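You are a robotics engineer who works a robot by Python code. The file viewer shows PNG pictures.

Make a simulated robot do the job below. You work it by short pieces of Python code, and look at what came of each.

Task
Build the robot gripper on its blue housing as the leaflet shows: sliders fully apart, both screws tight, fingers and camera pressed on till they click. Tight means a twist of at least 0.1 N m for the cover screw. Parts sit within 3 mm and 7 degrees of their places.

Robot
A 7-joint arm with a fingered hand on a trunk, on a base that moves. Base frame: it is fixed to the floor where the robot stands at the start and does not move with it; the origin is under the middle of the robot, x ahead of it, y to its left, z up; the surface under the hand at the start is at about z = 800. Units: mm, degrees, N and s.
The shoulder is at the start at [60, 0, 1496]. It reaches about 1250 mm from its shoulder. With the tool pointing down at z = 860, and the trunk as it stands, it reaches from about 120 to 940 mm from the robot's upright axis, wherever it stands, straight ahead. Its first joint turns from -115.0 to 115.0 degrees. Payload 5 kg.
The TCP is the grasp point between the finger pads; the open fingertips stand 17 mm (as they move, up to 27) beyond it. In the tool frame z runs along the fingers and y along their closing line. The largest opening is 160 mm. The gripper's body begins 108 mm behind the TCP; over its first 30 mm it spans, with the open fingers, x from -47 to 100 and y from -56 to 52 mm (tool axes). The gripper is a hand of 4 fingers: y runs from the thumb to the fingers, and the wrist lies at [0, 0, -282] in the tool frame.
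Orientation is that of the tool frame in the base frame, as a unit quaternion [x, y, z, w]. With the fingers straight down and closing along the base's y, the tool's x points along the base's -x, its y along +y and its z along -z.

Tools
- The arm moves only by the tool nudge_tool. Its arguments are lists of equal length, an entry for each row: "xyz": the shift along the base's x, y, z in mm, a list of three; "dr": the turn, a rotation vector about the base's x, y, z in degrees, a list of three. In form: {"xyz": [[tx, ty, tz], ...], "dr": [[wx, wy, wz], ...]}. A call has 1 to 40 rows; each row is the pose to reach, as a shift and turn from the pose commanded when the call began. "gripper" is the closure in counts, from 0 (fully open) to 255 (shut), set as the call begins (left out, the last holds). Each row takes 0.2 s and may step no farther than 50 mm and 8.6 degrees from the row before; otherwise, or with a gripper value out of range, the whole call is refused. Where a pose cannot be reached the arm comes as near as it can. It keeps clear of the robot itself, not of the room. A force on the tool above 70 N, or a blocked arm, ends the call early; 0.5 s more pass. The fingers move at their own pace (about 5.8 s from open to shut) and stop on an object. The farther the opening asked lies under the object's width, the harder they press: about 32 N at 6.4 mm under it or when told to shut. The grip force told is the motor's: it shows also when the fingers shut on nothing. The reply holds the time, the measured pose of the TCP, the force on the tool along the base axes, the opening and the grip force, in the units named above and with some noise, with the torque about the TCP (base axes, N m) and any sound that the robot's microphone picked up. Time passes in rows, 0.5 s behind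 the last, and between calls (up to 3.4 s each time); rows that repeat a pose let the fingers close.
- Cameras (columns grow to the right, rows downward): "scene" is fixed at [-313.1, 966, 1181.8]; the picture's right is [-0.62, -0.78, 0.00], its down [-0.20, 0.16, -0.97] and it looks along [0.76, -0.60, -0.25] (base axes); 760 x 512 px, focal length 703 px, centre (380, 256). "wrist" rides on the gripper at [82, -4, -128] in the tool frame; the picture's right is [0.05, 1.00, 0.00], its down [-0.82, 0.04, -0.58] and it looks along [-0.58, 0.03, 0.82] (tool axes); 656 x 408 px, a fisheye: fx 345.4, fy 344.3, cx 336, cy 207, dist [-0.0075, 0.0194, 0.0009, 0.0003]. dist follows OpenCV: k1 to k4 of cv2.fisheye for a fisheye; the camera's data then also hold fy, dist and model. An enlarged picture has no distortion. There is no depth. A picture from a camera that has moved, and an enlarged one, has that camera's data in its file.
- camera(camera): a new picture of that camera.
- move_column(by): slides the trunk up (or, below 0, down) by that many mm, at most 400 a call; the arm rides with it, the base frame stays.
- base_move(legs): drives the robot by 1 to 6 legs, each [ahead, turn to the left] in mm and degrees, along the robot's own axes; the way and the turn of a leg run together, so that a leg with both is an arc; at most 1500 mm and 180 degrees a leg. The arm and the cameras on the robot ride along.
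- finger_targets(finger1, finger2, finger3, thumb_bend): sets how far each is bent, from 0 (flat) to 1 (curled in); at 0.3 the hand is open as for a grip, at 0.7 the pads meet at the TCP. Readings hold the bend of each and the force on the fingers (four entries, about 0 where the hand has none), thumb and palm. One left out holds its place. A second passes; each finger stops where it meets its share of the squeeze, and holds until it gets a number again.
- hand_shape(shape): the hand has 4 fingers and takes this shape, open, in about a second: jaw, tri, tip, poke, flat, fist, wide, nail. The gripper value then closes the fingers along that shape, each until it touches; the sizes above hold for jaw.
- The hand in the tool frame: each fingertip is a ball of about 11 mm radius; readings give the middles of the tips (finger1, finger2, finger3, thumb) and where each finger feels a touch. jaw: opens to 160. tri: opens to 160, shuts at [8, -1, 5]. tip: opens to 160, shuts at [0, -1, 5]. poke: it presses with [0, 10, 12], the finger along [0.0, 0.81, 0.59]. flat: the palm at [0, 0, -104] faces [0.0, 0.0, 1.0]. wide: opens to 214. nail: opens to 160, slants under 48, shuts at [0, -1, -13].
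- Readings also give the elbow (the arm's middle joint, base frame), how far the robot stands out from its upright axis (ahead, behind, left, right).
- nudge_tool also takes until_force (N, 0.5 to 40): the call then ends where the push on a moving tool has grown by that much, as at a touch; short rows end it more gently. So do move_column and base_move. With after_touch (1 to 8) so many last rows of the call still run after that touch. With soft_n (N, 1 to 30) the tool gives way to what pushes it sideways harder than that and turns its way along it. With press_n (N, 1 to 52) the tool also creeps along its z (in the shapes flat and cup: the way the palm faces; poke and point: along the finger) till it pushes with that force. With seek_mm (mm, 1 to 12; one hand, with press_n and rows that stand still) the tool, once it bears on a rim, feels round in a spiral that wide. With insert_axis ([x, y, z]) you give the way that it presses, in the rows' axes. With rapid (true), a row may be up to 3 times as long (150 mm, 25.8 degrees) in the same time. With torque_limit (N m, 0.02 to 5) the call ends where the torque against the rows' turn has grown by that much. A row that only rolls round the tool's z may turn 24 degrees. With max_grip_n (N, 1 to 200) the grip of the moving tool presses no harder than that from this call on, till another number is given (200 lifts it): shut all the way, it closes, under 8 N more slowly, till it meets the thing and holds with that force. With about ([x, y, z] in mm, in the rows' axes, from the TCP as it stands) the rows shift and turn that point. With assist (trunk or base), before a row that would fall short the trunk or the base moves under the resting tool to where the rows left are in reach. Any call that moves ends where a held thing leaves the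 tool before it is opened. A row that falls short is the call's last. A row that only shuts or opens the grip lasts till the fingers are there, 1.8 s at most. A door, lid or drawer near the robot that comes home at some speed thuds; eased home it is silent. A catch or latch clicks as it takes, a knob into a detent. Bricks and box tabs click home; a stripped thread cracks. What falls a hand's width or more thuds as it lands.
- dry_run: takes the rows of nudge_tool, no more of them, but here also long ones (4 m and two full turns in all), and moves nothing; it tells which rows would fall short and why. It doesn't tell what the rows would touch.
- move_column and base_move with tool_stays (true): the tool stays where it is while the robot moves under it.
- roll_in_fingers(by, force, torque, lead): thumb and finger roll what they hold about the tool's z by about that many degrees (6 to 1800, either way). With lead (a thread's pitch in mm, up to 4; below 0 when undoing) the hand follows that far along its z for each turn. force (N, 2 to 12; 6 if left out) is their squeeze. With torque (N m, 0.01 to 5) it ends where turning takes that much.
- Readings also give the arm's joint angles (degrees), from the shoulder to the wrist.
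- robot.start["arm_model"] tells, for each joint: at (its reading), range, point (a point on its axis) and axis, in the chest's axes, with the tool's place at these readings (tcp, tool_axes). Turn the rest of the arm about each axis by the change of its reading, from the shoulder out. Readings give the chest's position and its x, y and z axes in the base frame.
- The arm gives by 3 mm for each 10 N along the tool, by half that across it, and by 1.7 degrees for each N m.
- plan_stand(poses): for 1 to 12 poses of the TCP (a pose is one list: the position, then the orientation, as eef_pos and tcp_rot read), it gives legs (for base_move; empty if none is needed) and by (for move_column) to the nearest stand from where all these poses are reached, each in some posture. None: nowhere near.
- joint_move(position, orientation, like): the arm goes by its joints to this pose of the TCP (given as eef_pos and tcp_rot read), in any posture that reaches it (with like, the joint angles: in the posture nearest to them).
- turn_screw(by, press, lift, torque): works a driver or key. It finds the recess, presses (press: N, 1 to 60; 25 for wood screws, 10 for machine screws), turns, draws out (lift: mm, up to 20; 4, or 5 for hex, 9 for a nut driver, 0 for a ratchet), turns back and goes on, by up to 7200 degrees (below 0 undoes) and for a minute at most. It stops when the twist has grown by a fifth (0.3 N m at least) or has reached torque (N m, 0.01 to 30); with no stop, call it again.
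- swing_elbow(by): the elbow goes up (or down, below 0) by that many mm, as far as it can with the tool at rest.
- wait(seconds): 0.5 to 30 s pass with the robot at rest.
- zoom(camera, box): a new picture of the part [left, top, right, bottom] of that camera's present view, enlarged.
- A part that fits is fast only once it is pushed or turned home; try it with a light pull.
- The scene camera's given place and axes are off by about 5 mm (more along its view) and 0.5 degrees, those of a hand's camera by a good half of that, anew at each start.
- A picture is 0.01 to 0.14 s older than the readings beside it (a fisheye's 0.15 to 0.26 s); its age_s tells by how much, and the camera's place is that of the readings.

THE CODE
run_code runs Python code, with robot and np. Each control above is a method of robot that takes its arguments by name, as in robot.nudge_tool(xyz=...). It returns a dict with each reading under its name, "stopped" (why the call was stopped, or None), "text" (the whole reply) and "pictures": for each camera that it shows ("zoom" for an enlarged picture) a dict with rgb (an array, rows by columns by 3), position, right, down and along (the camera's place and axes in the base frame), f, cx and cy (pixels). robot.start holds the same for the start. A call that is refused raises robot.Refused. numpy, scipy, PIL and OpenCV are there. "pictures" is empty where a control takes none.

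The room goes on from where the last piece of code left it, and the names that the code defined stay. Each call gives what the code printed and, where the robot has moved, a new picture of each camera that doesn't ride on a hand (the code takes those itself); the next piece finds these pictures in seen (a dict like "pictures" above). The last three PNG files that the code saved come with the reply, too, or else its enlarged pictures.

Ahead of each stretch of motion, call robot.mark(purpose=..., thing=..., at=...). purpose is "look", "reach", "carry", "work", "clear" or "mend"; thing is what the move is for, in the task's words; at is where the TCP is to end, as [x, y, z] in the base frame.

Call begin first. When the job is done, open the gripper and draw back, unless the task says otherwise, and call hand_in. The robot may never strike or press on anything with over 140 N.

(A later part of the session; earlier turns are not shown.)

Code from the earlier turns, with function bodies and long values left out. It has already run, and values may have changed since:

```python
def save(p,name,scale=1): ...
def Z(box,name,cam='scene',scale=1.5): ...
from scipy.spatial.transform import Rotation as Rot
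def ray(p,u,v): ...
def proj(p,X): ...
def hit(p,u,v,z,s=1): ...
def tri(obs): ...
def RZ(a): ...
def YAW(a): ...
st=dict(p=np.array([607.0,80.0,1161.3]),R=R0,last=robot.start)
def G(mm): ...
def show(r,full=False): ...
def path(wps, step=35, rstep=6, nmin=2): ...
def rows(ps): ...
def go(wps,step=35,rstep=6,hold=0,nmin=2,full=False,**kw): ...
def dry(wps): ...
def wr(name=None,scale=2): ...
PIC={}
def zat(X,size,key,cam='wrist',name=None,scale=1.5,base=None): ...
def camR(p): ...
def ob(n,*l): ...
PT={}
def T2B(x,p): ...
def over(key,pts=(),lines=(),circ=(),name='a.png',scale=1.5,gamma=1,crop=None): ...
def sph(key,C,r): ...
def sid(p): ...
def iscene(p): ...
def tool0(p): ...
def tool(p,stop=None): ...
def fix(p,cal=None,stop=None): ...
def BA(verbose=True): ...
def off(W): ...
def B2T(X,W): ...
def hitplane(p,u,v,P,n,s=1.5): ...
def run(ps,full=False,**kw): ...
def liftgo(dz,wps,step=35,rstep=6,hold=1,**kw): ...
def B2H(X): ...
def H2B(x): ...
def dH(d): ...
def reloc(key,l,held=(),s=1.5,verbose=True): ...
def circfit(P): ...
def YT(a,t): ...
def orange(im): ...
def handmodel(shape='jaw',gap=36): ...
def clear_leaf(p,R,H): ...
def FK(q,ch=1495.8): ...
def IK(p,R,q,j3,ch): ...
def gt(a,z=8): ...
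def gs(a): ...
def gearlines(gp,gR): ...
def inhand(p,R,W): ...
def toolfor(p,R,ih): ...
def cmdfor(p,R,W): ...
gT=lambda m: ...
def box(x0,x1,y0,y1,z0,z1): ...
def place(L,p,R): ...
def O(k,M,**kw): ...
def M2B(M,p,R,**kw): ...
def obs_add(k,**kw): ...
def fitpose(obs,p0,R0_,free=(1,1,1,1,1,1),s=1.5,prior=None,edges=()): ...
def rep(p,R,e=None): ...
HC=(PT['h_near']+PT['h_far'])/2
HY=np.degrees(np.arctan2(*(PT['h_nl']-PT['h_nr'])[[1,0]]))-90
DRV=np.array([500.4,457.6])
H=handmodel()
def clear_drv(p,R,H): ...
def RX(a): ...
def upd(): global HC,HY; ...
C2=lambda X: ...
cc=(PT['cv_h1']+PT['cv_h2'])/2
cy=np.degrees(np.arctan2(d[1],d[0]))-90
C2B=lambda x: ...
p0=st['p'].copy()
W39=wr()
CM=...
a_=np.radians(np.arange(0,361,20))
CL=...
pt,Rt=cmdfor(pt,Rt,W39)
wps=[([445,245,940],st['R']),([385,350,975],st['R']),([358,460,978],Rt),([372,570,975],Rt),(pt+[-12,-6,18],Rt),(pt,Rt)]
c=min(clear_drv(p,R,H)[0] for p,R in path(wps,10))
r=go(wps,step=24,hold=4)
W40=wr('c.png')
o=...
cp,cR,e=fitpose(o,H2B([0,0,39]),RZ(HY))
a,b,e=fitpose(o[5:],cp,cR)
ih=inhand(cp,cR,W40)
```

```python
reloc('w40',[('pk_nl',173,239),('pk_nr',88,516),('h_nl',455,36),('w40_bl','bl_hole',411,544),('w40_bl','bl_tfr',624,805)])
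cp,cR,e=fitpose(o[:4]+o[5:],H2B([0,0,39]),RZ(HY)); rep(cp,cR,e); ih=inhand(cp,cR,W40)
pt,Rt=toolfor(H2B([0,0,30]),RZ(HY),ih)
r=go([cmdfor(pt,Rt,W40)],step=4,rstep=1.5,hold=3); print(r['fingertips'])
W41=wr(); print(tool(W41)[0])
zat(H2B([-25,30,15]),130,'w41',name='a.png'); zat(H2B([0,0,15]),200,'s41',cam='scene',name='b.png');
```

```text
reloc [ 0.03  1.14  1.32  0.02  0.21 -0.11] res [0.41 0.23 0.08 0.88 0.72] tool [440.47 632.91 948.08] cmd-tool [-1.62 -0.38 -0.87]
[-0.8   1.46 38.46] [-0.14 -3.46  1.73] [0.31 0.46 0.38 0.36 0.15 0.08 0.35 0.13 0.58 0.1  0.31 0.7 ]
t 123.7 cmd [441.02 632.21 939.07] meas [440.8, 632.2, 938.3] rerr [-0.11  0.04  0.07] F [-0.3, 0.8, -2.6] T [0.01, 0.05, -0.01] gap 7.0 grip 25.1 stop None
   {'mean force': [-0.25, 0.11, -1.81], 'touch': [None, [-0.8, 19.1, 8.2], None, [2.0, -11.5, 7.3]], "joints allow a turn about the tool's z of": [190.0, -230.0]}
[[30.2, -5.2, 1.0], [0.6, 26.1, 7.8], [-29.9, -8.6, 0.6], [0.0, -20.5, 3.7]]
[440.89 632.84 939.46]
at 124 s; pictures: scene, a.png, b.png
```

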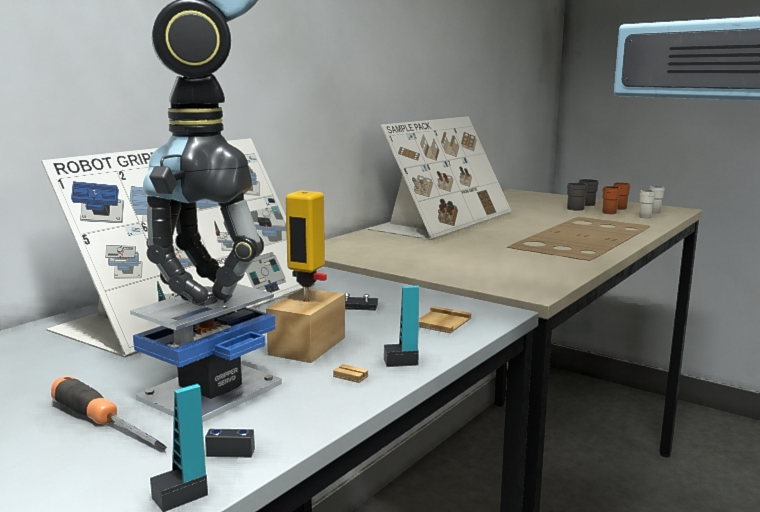

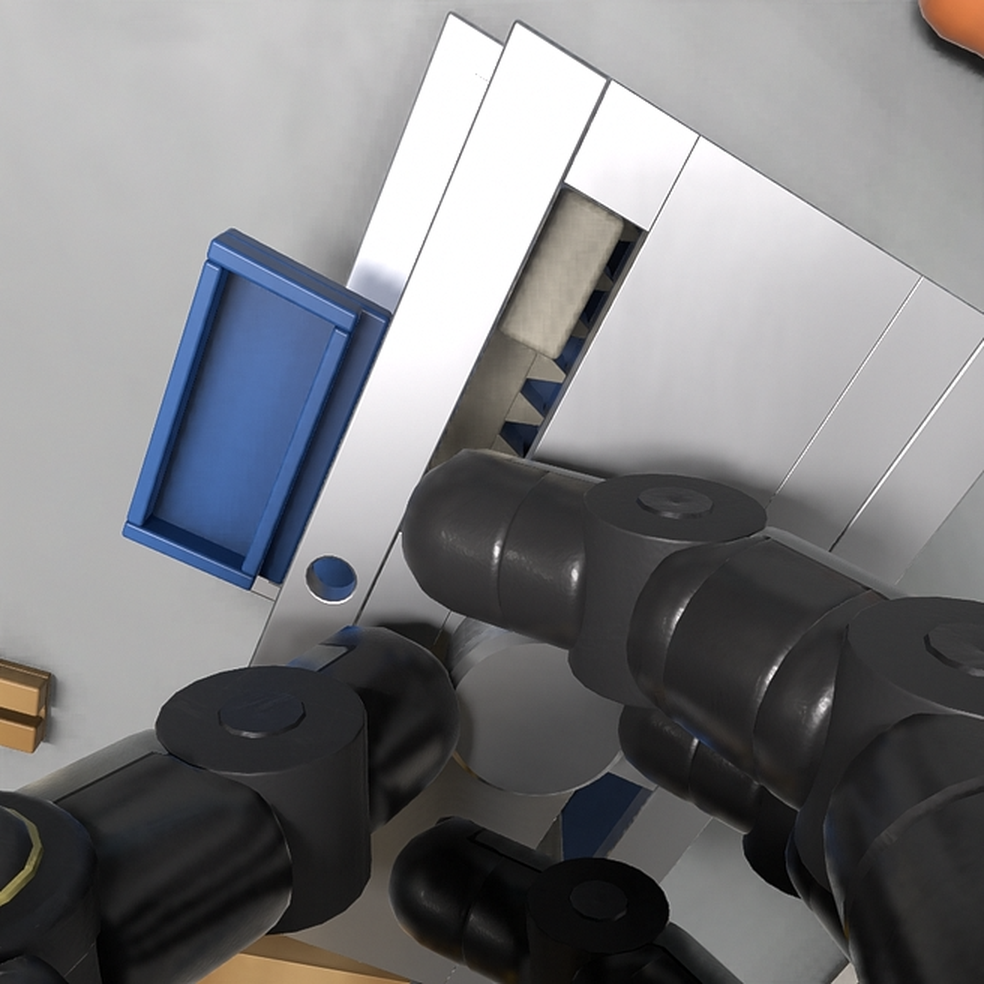

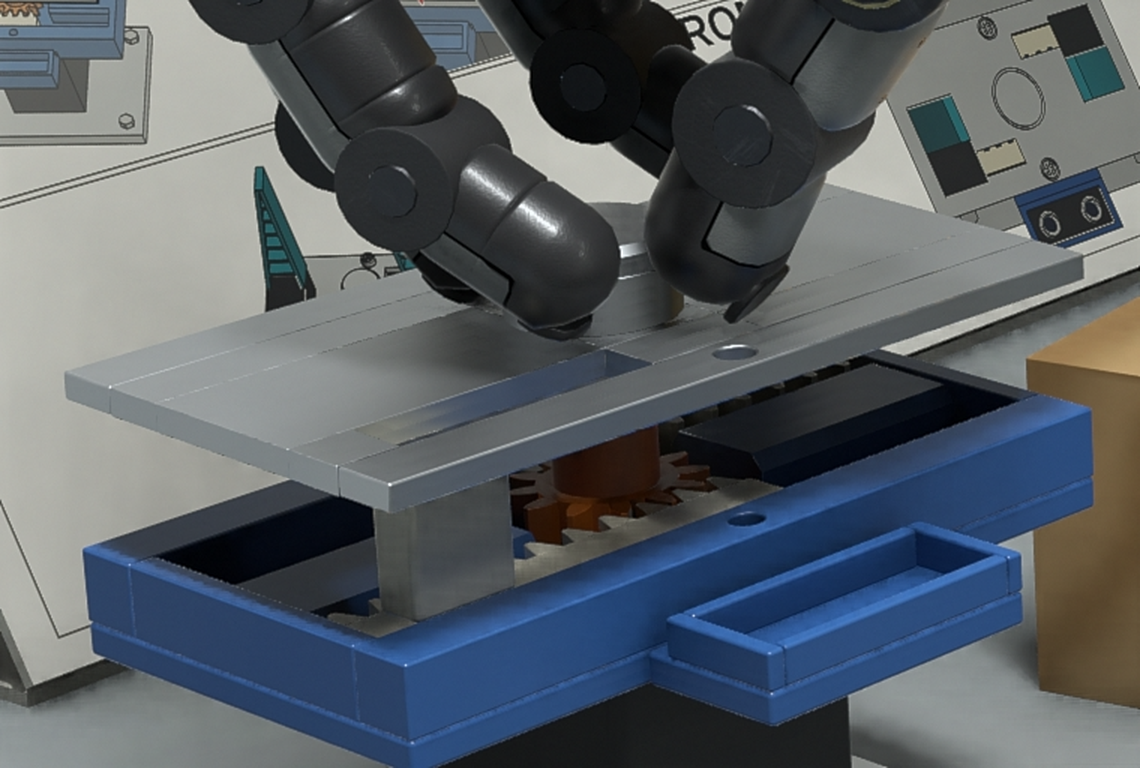

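```python
zat(H2B([-23,48,25]),50,'w41_slot')
pa={}
for n_,(u,v),(u2,v2) in [('in_i',(541,573),(557,361)),('in_o',(571,493),(498,333)),('out_i',(681,575),(628,220))]:
    pa[n_]=hit(fix('w31_L'),u,v,HC[2]+22.6,1.5); print(n_,B2H(pa[n_]))
reloc('w41',[('pk_nl',211,239),('pk_nr',121,532),(pa['in_i'],557,361),(pa['in_o'],498,333),(pa['out_i'],628,220)])
o=O('w41',CM,h1=(332,580),s_no=(563,182),s_ni=(648,231),nl=(517,19))+O('s41',CM,h1=(735,352),nl=(389,486),fl=(64,373),nr=(1083,254),s_no2=(656,363),s_ni2=(604,348),s_ni=(354,430),s_no=(404,448))
cp,cR,e=fitpose(o,cp,cR); rep(cp,cR,e)
print([B2H(cp+cR.apply(CM[k])) for k in ('s_no','s_ni','s_fi','s_fo')])
over('w41_slot',name='a.png'); over('s41',name='b.png',lines=place(CL,H2B([0,0,B2H(cp)[2]]),RZ(HY))+place(box(-41.9,41.9,-74.7,74.7,0,0),HC,RZ(HY)))
```

```text
in_i [-18.89  42.18  22.6 ]
in_o [-28.76  42.04  22.6 ]
out_i [-19.16  61.78  22.6 ]
reloc [ 1.52 -0.79 -0.43  0.   -0.1   0.03] res [0.67 0.51 0.23 0.62 0.39] tool [442.41 632.05 939.03] cmd-tool [-1.39  0.16  0.04]
[ 0.15  0.17 29.65] [ 0.21 -0.78  0.19] [0.44 0.4  0.28 0.06 0.27 0.69 0.34 0.27 0.25 0.34 0.05 0.27]
[array([-29.18,  62.97,  29.46]), array([-17.13,  63.01,  29.62]), array([ 17.42, -62.66,  29.68]), array([ 29.47, -62.62,  29.84])]
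at 124 s; pictures: a.png, b.png
```

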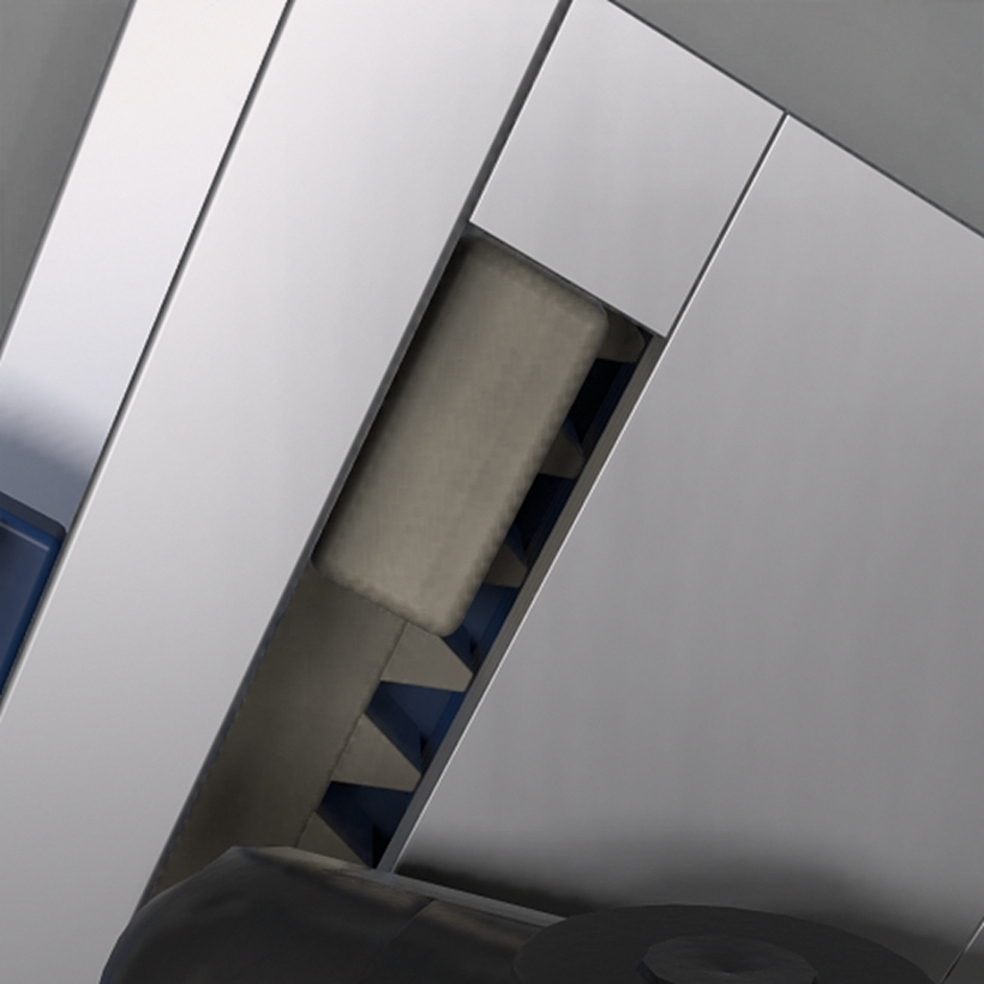

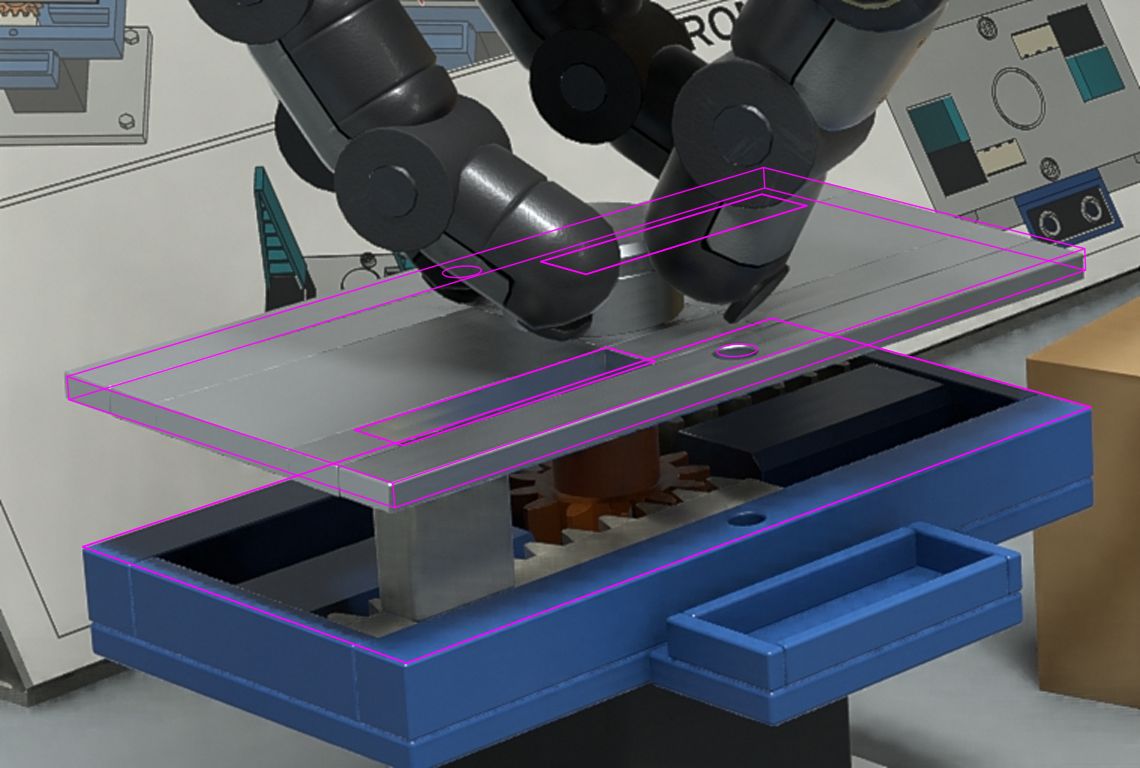

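```python
p0=st['p']+dH([-.35,-.1,0]); R_=Rot.from_rotvec(dH([0,.6,0]),degrees=True)*st['R']; p0=p0+dH([0.2,0,0])
r=run([(p0+[0,0,-z],R_) for z in (0.3,1.2,2.4,3.6,5,7,10,13,16,19,21.5,23.3,24.6,25.6,26.4,27)],until_force=3.5); print(r['finger forces'])
W42=wr(); print(tool(W42)[0])
zat(H2B([-25,30,5]),130,'w42',name='a.png'); zat(H2B([0,0,10]),200,'s42',cam='scene',name='b.png');
```

```text
t 124.2 cmd [442.4 631.6 938.9] meas [442.4, 631.6, 938.9] rerr [0.09 0.07 0.17] F [0.2, -0.2, 0.0] T [0.02, 0.02, 0.02] gap 0.3 grip 0.1 stop stopped in row 2: the held thing left the tool; the commanded pose is now the measured one
   {"joints allow a turn about the tool's z of": [190.0, -230.0], 'stopped in row 2': 'the held thing left the tool; the commanded pose is now the measured one'}
[0.0, 0.0, 0.0, 0.0, 0.1, 0.0]
[443.32 632.33 938.28]
at 124 s; pictures: scene, a.png, b.png
```

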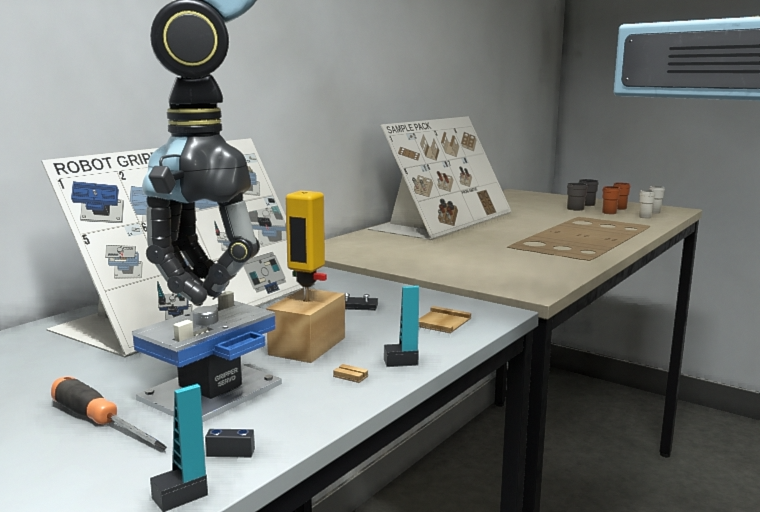

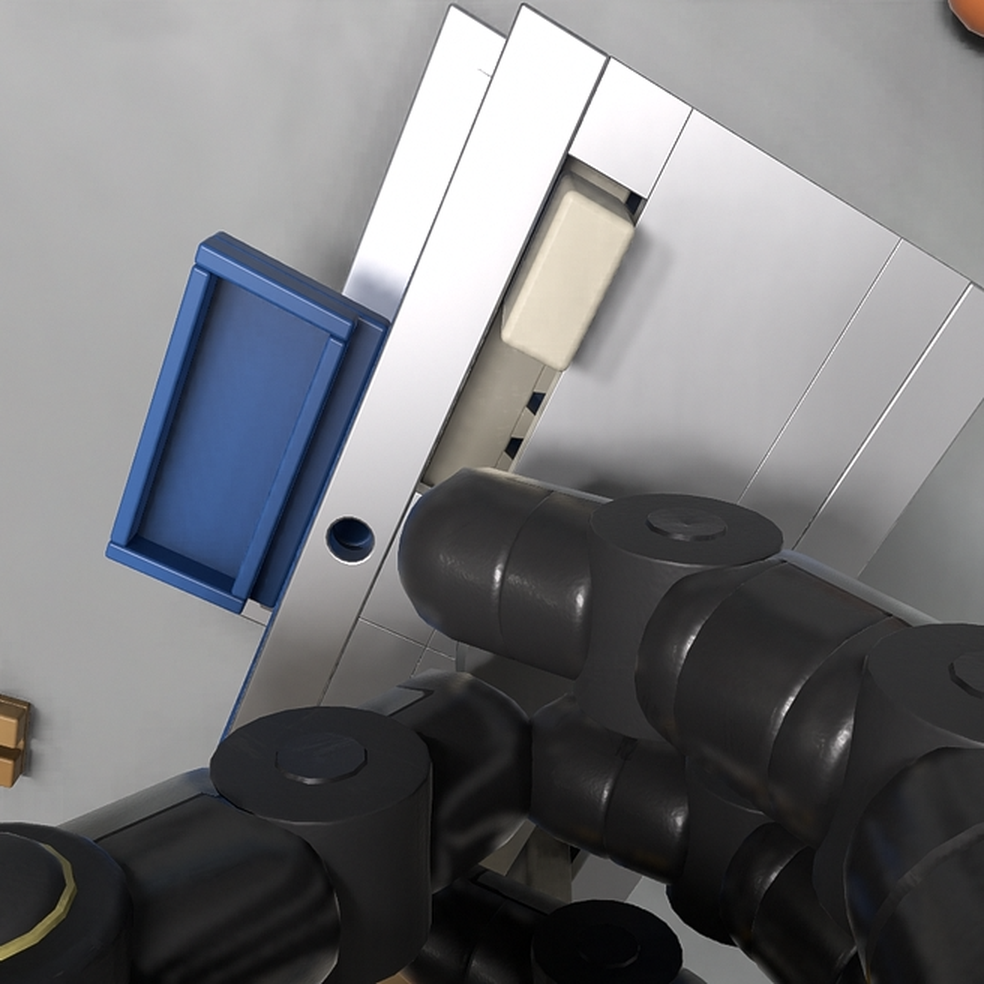

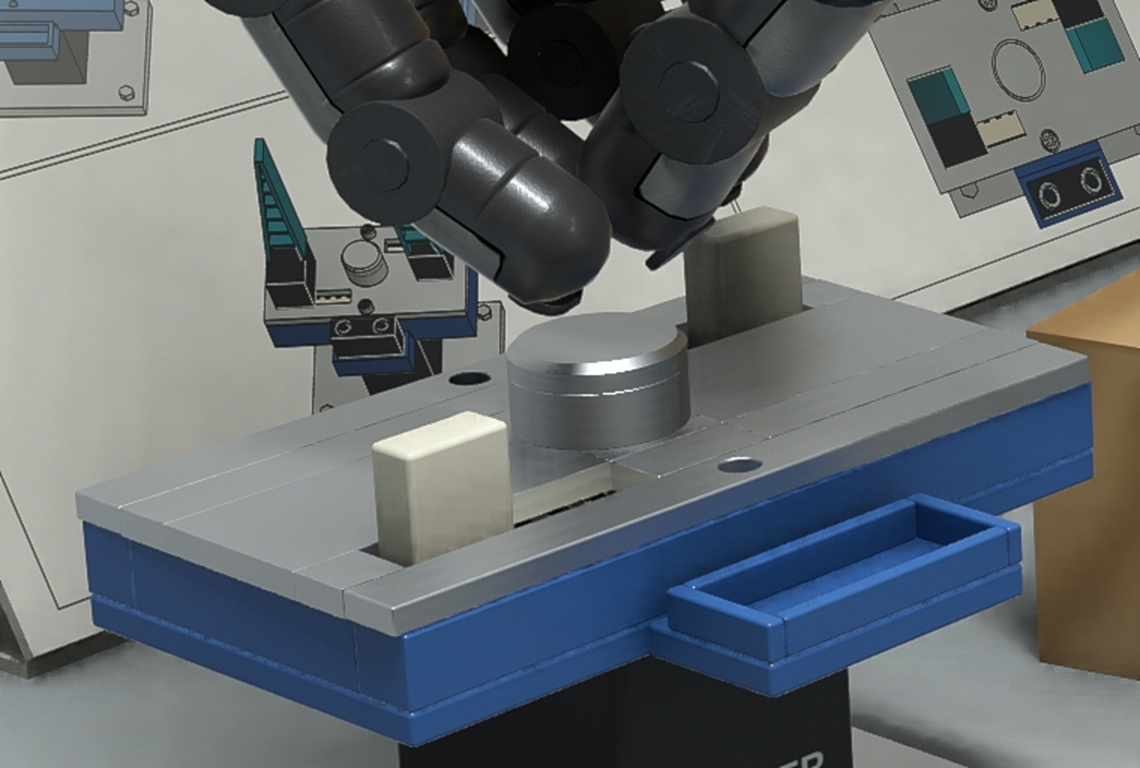

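```python
zat(H2B([-35.5,0,4]),30,'w42_hole',name='a.png')
zat(H2B([-35,60,0]),90,'s42_L',cam='scene',name='b.png');zat(H2B([-20,-60,5]),100,'s42_R',cam='scene',name='c.png')
reloc('w42',[('pk_nl',198,244),('pk_nr',105,553),(pa['in_i'],566,373),(pa['in_o'],501,341),(pa['out_i'],635,226)])
o=O('w42',CM,h1=(351,540),s_no=(568,153),s_ni=(648,197),nl=(524,3))+O('s42',CM,h1=(740,465),h2=(469,378),nl=(395,609),fl=(75,493),nr=(1087,358),s_no2=(660,476),s_ni2=(610,461),s_ni=(359,548))
cp,cR,e=fitpose(o,H2B([0,0,4]),RZ(HY)); rep(cp,cR,e)
cp,cR,e=fitpose(o[4:],H2B([0,0,4]),RZ(HY),(1,1,0,0,0,1)); rep(cp,cR,e)
print(st['last']['text'])
```

```text
reloc [ 0.03 -0.07  0.33 -0.01 -0.14  0.04] res [0.85 0.62 0.32 0.58 0.21] tool [443.35 632.27 938.61] cmd-tool [-0.95 -0.67  0.29]
[-0.04  0.93  4.82] [ 0.01 -0.12  0.14] [1.12 0.4  0.4  0.3  0.17 0.35 0.78 0.35 0.45 0.1  0.27 0.39]
[ 1.51 -0.38  4.  ] [-0.55  0.    0.  ] [0.11 0.32 0.29 0.46 0.31 0.37 0.18 0.3 ]
time: 124.2
eef_pos: [442.4, 631.6, 938.9]
tcp_rot: [0.429, 0.903, -0.005, 0.0]
wrist_force: [0.2, -0.2, 0.0]
torque: [0.02, 0.02, 0.02]
finger_gap: 0.3
grasp_force: 0.1
shape: jaw
bend: [0.74, 0.7, 0.74, 0.71]
finger forces: [0.0, 0.0, 0.0, 0.0, 0.1, 0.0]
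fingertips: [[29.6, -0.9, 3.0], [-0.6, 12.6, 4.5], [-29.6, -0.8, 3.5], [-0.4, -8.4, 1.5]]
joint angles: [-52.6, 58.0, 9.4, 88.0, -13.9, 35.7, 30.0]
elbow: [324.0, 356.7, 1573.6]
joints allow a turn about the tool's z of: [190.0, -230.0]
trunk travel left (down, up): [-700.0, 290.0]
robot x, y, heading: [0.7, -1.3, -0.1]
stands out: [513.0, 310.0, 719.0, 350.0]
chest position: [1.0, -0.6, 1346.2]
chest axes: [[1.0, 0.0, -0.0005], [0.0, 1.0, -0.0003], [0.0005, 0.0003, 1.0]]
stopped in row 2: the held thing left the tool; the commanded pose is now the measured one
at 124 s; pictures: a.png, b.png, c.png
```

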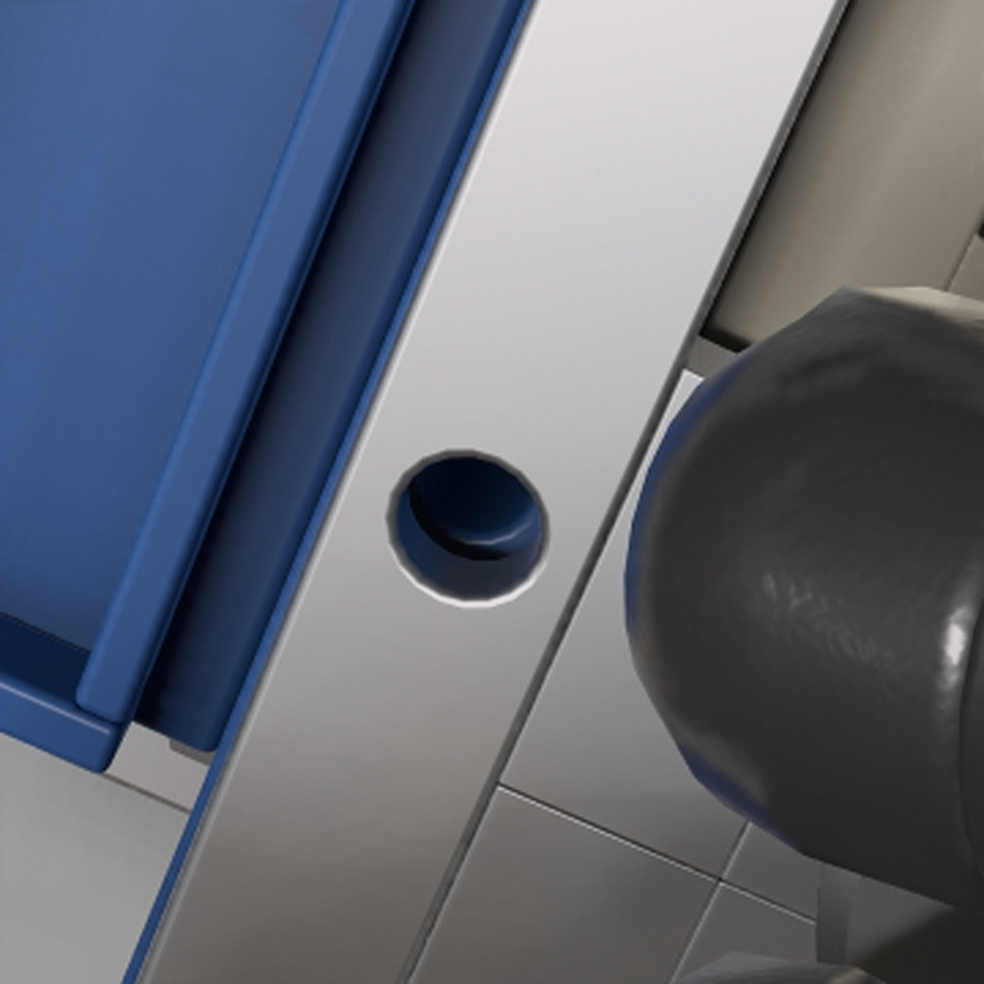

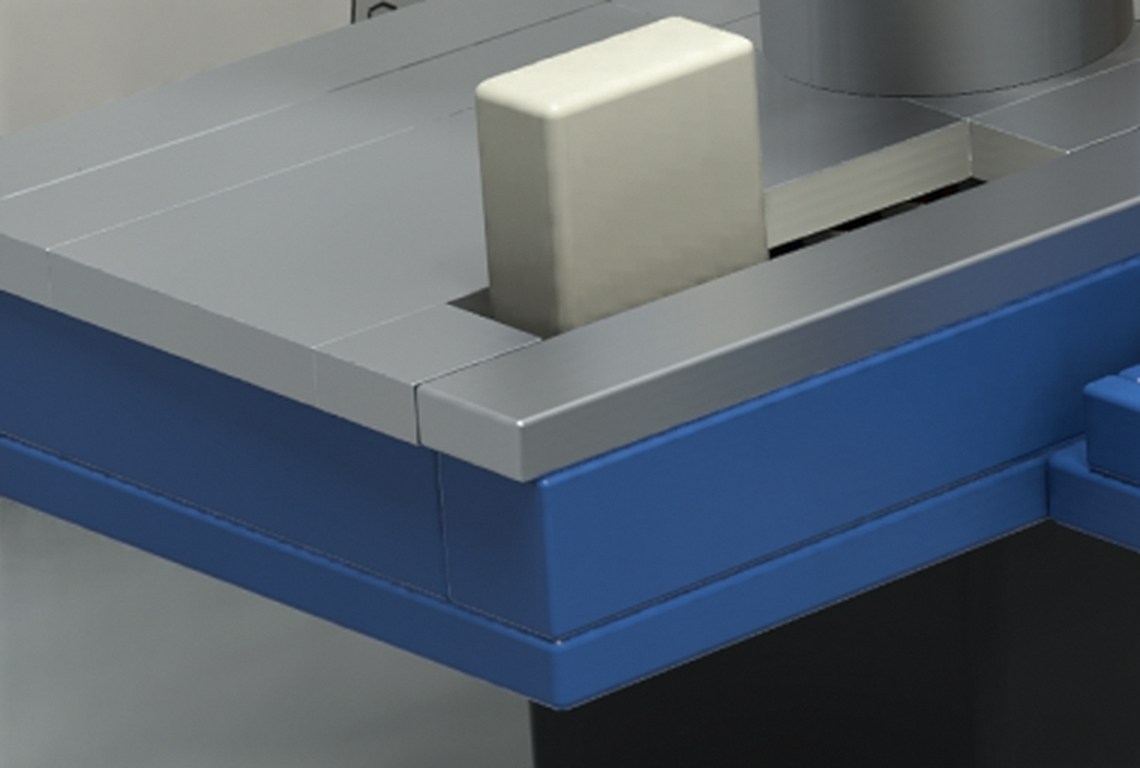

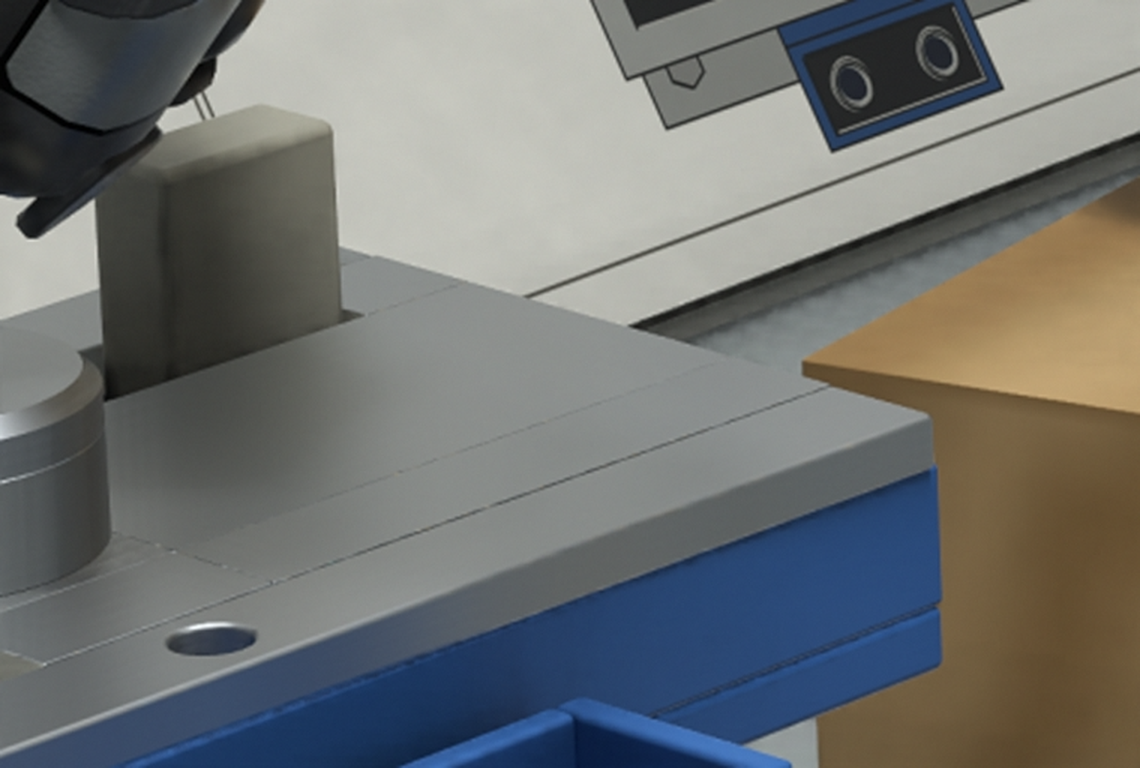

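```python
print(st['p'], st['last']['text'])
print({k:np.round(v,1) for k,v in PT.items()})
print(list(PIC.keys()))
r=robot.camera(camera='scene')
from PIL import Image
Image.fromarray(r['pictures']['scene']['rgb']).resize((1520,1024)).save('s.png')
```

```text
[442.4 631.6 938.9] time: 124.2
eef_pos: [442.4, 631.6, 938.9]
tcp_rot: [0.429, 0.903, -0.005, 0.0]
wrist_force: [0.2, -0.2, 0.0]
torque: [0.02, 0.02, 0.02]
finger_gap: 0.3
grasp_force: 0.1
shape: jaw
bend: [0.74, 0.7, 0.74, 0.71]
finger forces: [0.0, 0.0, 0.0, 0.0, 0.1, 0.0]
fingertips: [[29.6, -0.9, 3.0], [-0.6, 12.6, 4.5], [-29.6, -0.8, 3.5], [-0.4, -8.4, 1.5]]
joint angles: [-52.6, 58.0, 9.4, 88.0, -13.9, 35.7, 30.0]
elbow: [324.0, 356.7, 1573.6]
joints allow a turn about the tool's z of: [190.0, -230.0]
trunk travel left (down, up): [-700.0, 290.0]
robot x, y, heading: [0.7, -1.3, -0.1]
stands out: [513.0, 310.0, 719.0, 350.0]
chest position: [1.0, -0.6, 1346.2]
chest axes: [[1.0, 0.0, -0.0005], [0.0, 1.0, -0.0003], [0.0005, 0.0003, 1.0]]
stopped in row 2: the held thing left the tool; the commanded pose is now the measured one
{'cv_h1': array([421.7, 220. , 816.4]), 'cv_h2': array([487.8, 245.7, 816.3]), 'cv_nl': array([388.9, 287.3, 816.4]), 'cv_fl': array([466.8, 317.5, 816.1]), 'cv_fr': array([520.7, 178.4, 816.2]), 'cv_nr': array([442.7, 148.4, 816.2]), 'bl_br': array([493.4, 395. , 801.5]), 'bl_bl': array([444.2, 487.4, 801.4]), 'bl_tr': array([493.4, 395. , 870.8]), 'bl_tl': array([444.4, 487.7, 870.7]), 'washer': array([375.1, 470.6, 815. ]), 'bolt': array([419.6, 567.5, 813.4]), 'h_near': array([411.8, 625.5, 890. ]), 'h_nr': array([425.2, 551.7, 889.8]), 'h_nl': array([386.3, 696.1, 889.8]), 'lens1': array([288.5, 671.8, 825.5]), 'lens2': array([306.7, 693.4, 825.5]), 'screw1': array([588.3, 281.7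, 822.7]), 'bl_tfl': array([506. , 520.2, 870.7]), 'stand1': array([352.1, 473.8, 801.2]), 'stand2': array([361.6, 452. , 800.8]), 'h_far': array([480.6, 644. , 889.9]), 'wash6': array([445. , 633.6, 924.1]), 'sh_nl': array([441.7, 637.4, 894.5]), 'sh_nr': array([443.6, 630. , 894.6]), 'sh_bl': array([441.3, 637.6, 877.4]), 'blkR_n': array([443.1, 609. , 888.7]), 'blkR_f': array([461.6, 614. , 889.2]), 'blkR_c': array([440.7, 608.4, 886.4]), 'blkL_n': array([430.5, 655.6, 888.7]), 'blkL_f': array([449.3, 660.6, 888.7]), 'pk_nl': array([369.3, 643.2, 883.4]), 'pk_nr': array([383.9, 589.1, 883.4]), 'h_fl': array([466.4, 718. , 889.8]), 'r24a': array([425.5, 610.7, 908.4]), 'r24b': array([435.4, 613.1, 908.4]), 'r24c': array([440.1, 618.8, 908.5]), 'r24d': array([425.8, 610.7, 896.8]), 'r25a': array([422.3, 612.5, 902.9]), 'r25b': array([432.2, 615. , 902.8]), 'r25c': array([436.7, 620.7, 902.9]), 'r25d': array([422.4, 612.4, 891.3]), 'bl_hole': array([499.8, 457.5, 870.9]), 'bl_tfr': array([554.8, 428.8, 869.5])}
['w1_cover', 'w1_hous', 'w1_wash', 'w1_screws', 'w1_rackA', 'w1_cam', 'w1_fingA', 'w1_drv', 'w1_fingB', 'w1_washer', 'w1_leaf', 'pB', 'pC', 'pD', 'pH', 'pS', 'pWa', 'pSh', 'pRa', 'S', 'pW', 'pW2', 'pG', 'W0', 'W1', 'w1_tips', 's1_tips', 'w1_f1', 'w2_washer', 'w2_bl', 'w2_rackA', 'w2_fingB', 'w2_hous', 'w2_cover', 's2_tips', 'w2_tips', 'w3_washer', 's3_washer', 'w4_washer', 's4_washer', 's4_rackA', 'w5_washer', 'w6_shaft', 's6_shaft', 'w6_R', 'w6_L', 'w6_P', 'w6_rackB', 'w6_drv', 'w7_shaft', 's7_shaft', 'w8_shaft', 's8_shaft', 'w9_shaft', 's9_shaft', 'pL', 'w10_gear', 'w10_rackB', 'w11_gear', 'w12_gear', 'w12_floor', 'w13_gear', 'w14_gear', 'w15_gear', 'w16_gear', 's16_gear', 'w16_h', 'w17_h', 'w17_gear', 's17_gear', 'w18_gear', 's18_gear', 'w19_gear', 's19_gear',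 'w19_h', 'w20_gear', 's20_gear', 's21_gear', 'w21_gear', 's21_rackA', 'w22_rack', 'w22_fingA', 'w22_fingB', 'w23_rack', 's23_rack', 'w24_rack', 's24_rack', 'w24_R', 'w24_rackB', 'w25_rack', 's25_rack', 'w25_mesh', 'w26_rack', 's26_rack', 'w26_mesh', 's26_mesh', 'w27_rack', 's27_rack', 's28_rack', 'w29_rack', 'w29_screws', 'w29_drv', 'w30_rack', 'w31_rack', 's31_rack', 'w31_post', 'w31_L', 'w31_drv', 'w32_rack', 'w32_post', 's32_rack', 'w33_rack', 'w33_post', 's33_rack', 'w34_post', 's34_rack', 's35', 's35_cover', 'w35', 'w36_cover', 'w36_screws', 'w37_cover', 's37_cover', 'w38_cover', 's38_cover', 'w39_cover', 's39_cover', 'w40', 's40', 'w40_bl', 'w41', 's41', 'w41_slot', 'w42', 's42', 'w42_hole', 's42_L', 's42_R']
at 124 s; pictures: s.png
```

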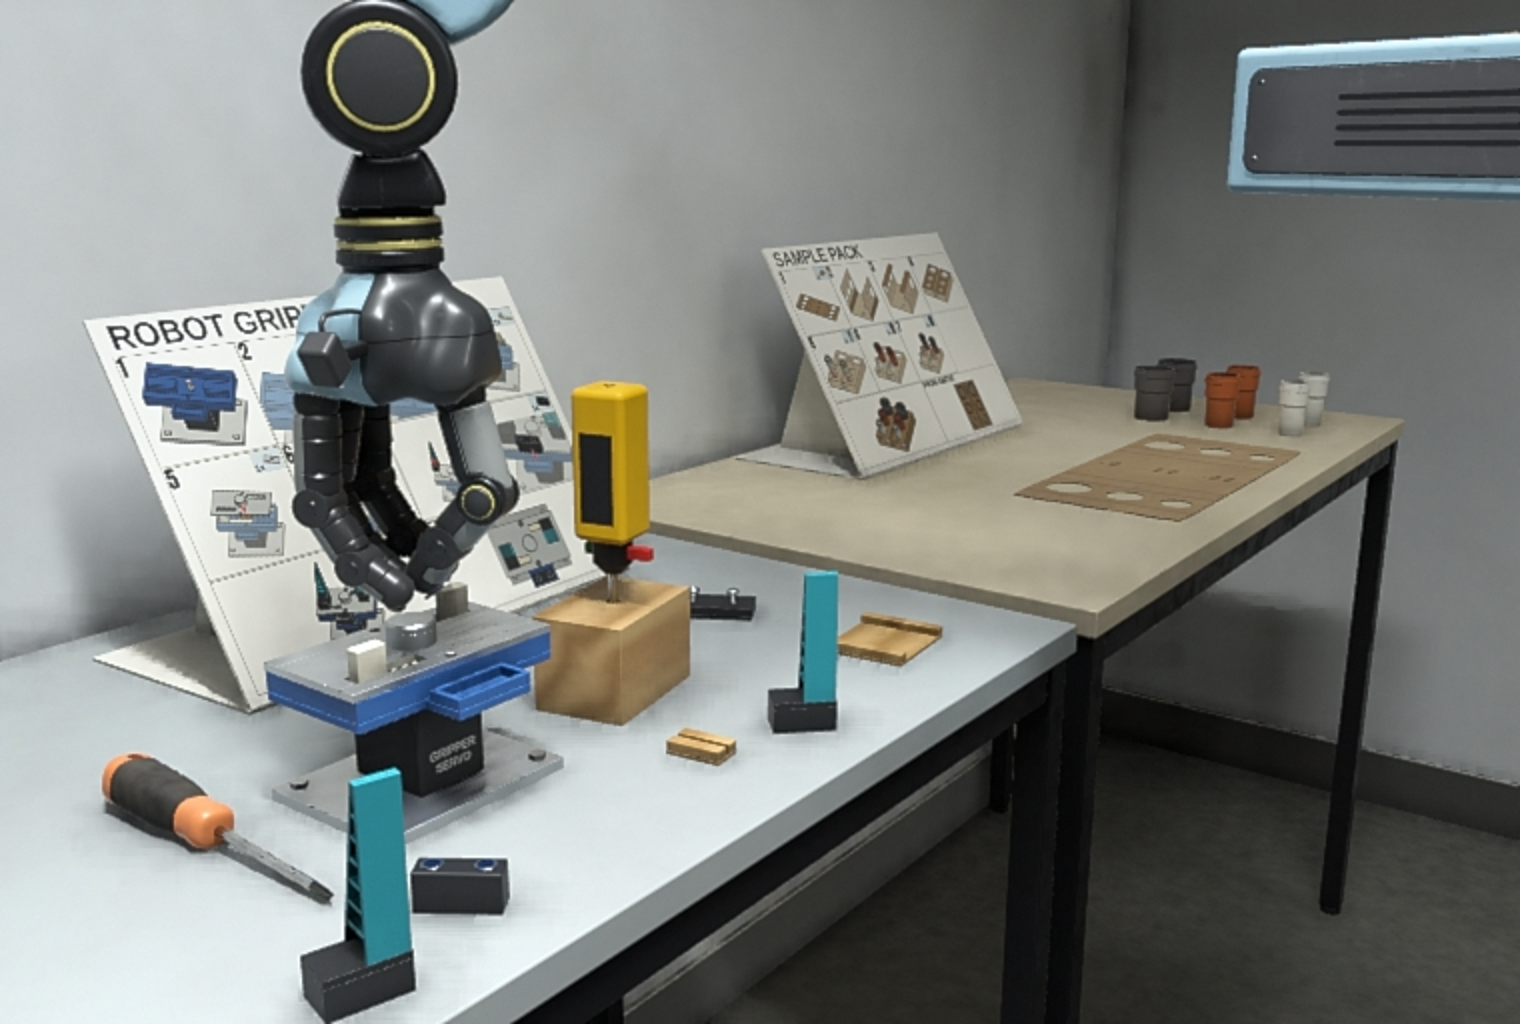

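```python
zat([500,457,950],200,'s43_drv',cam='scene',name='a.png')
over('w31_drv',name='b.png')
over('w1_leaf',name='c.png')
```

```text
at 124 s; pictures: a.png, b.png, c.png
```

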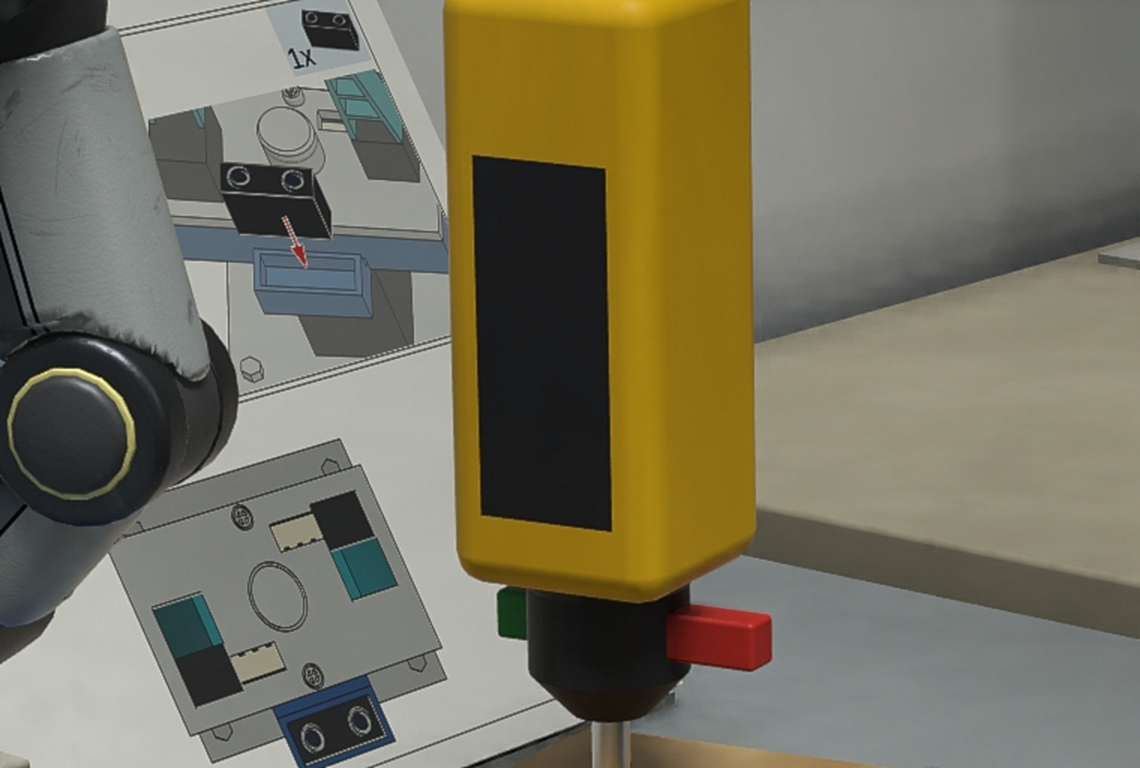

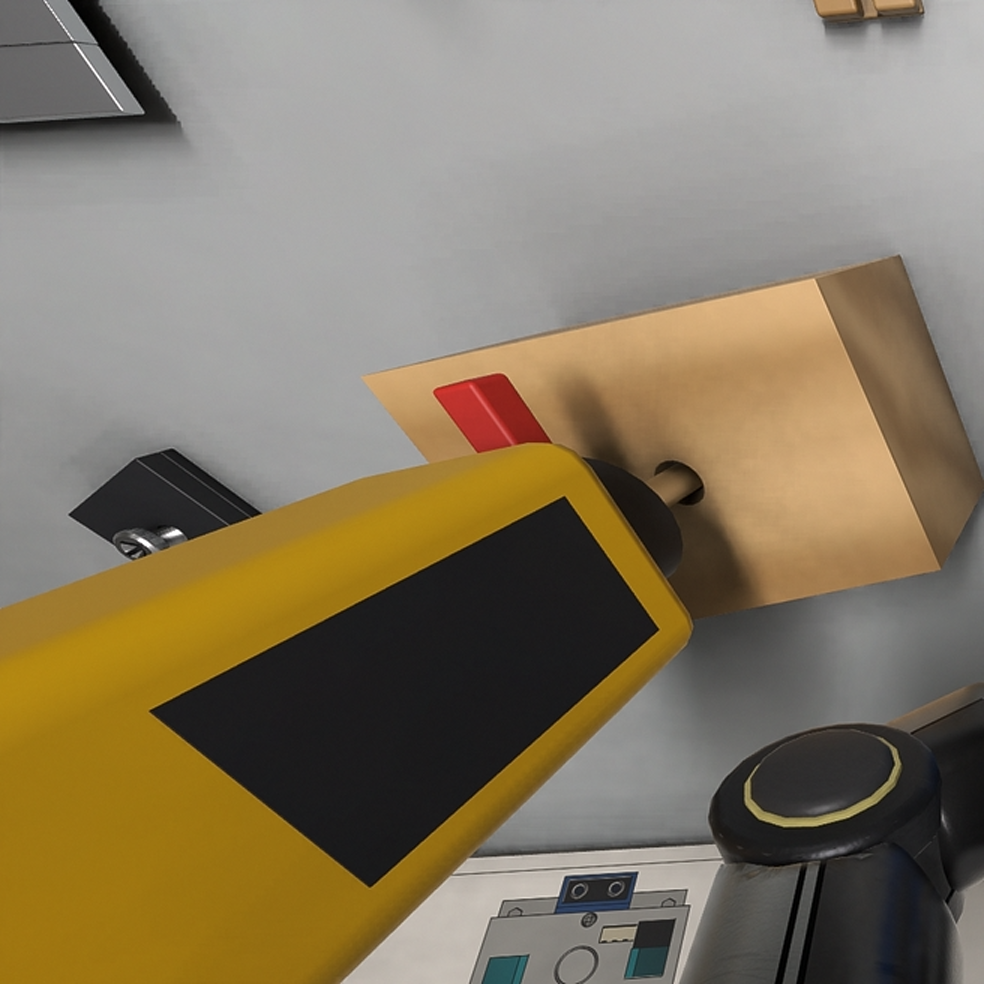

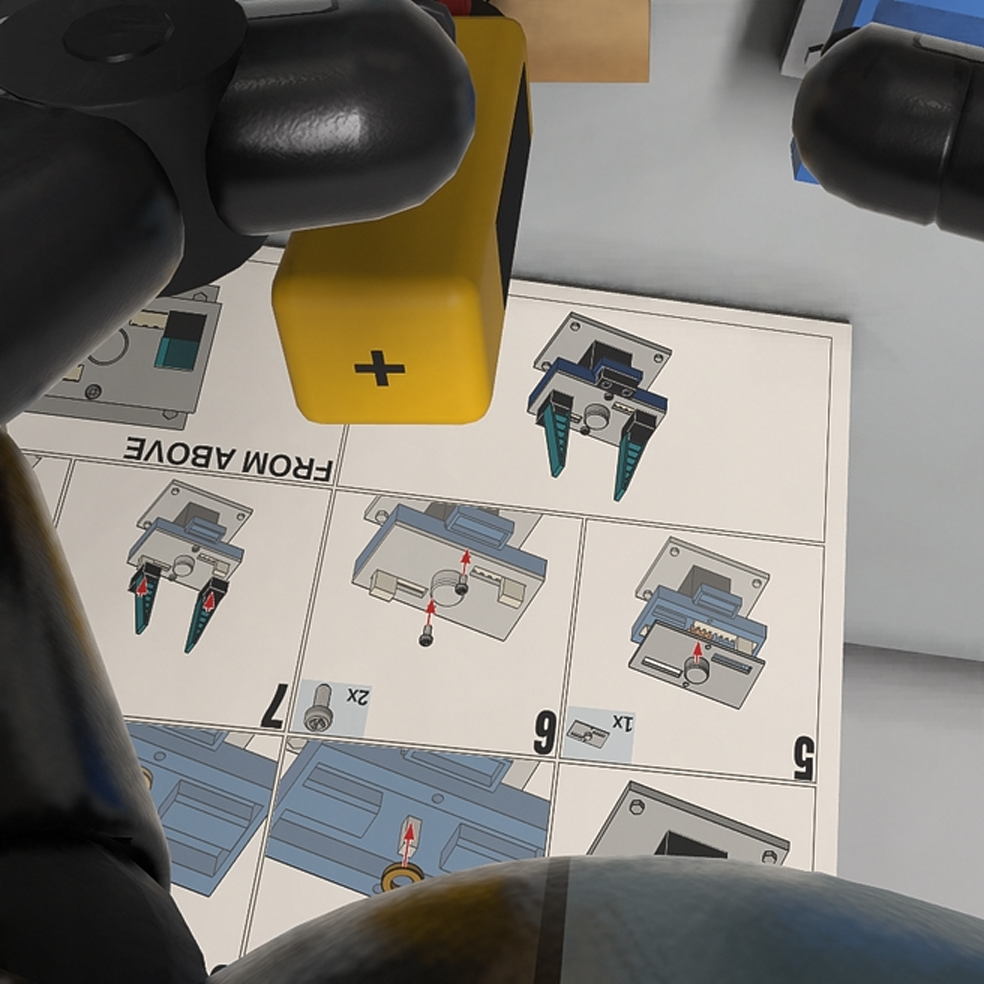

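```python
a,b=fix('s43_drv'),fix('w31_drv')
pad={}
for n,u1,u2 in [('tf',(472,155),(370,887)),('tn',(606,169),(149,711)),('bn',(611,531),(566,496)),('bf',(482,514),(659,630))]:
    X,e=tri([(a,*u1,1.5),(b,*u2,1.5)]); pad[n]=X; print(n,X,e)
d=pad['tf']-pad['tn']+pad['bf']-pad['bn']; print('yaw',np.degrees(np.arctan2(d[1],d[0])),np.linalg.norm(d)/2)
d=pad['tf']+pad['tn']-pad['bf']-pad['bn']; print(d/2)
print(DRV)
zat([500,457,945],290,'s43_drv2',cam='scene',name='a.png')
over('w29_drv',name='b.png'); over('w6_drv',name='c.png')
```

```text
tf [500.71 481.61 996.84] [0.25, 0.25]
tn [478.2  468.77 996.34] [0.22, 0.22]
bn [477.55 470.05 932.98] [0.23, 0.23]
bf [500.5  482.06 933.18] [0.31, 0.31]
yaw 28.66802997851219 25.904479301344075
[ 0.43 -0.87 63.51]
[500.4 457.6]
at 124 s; pictures: a.png, b.png, c.png
```

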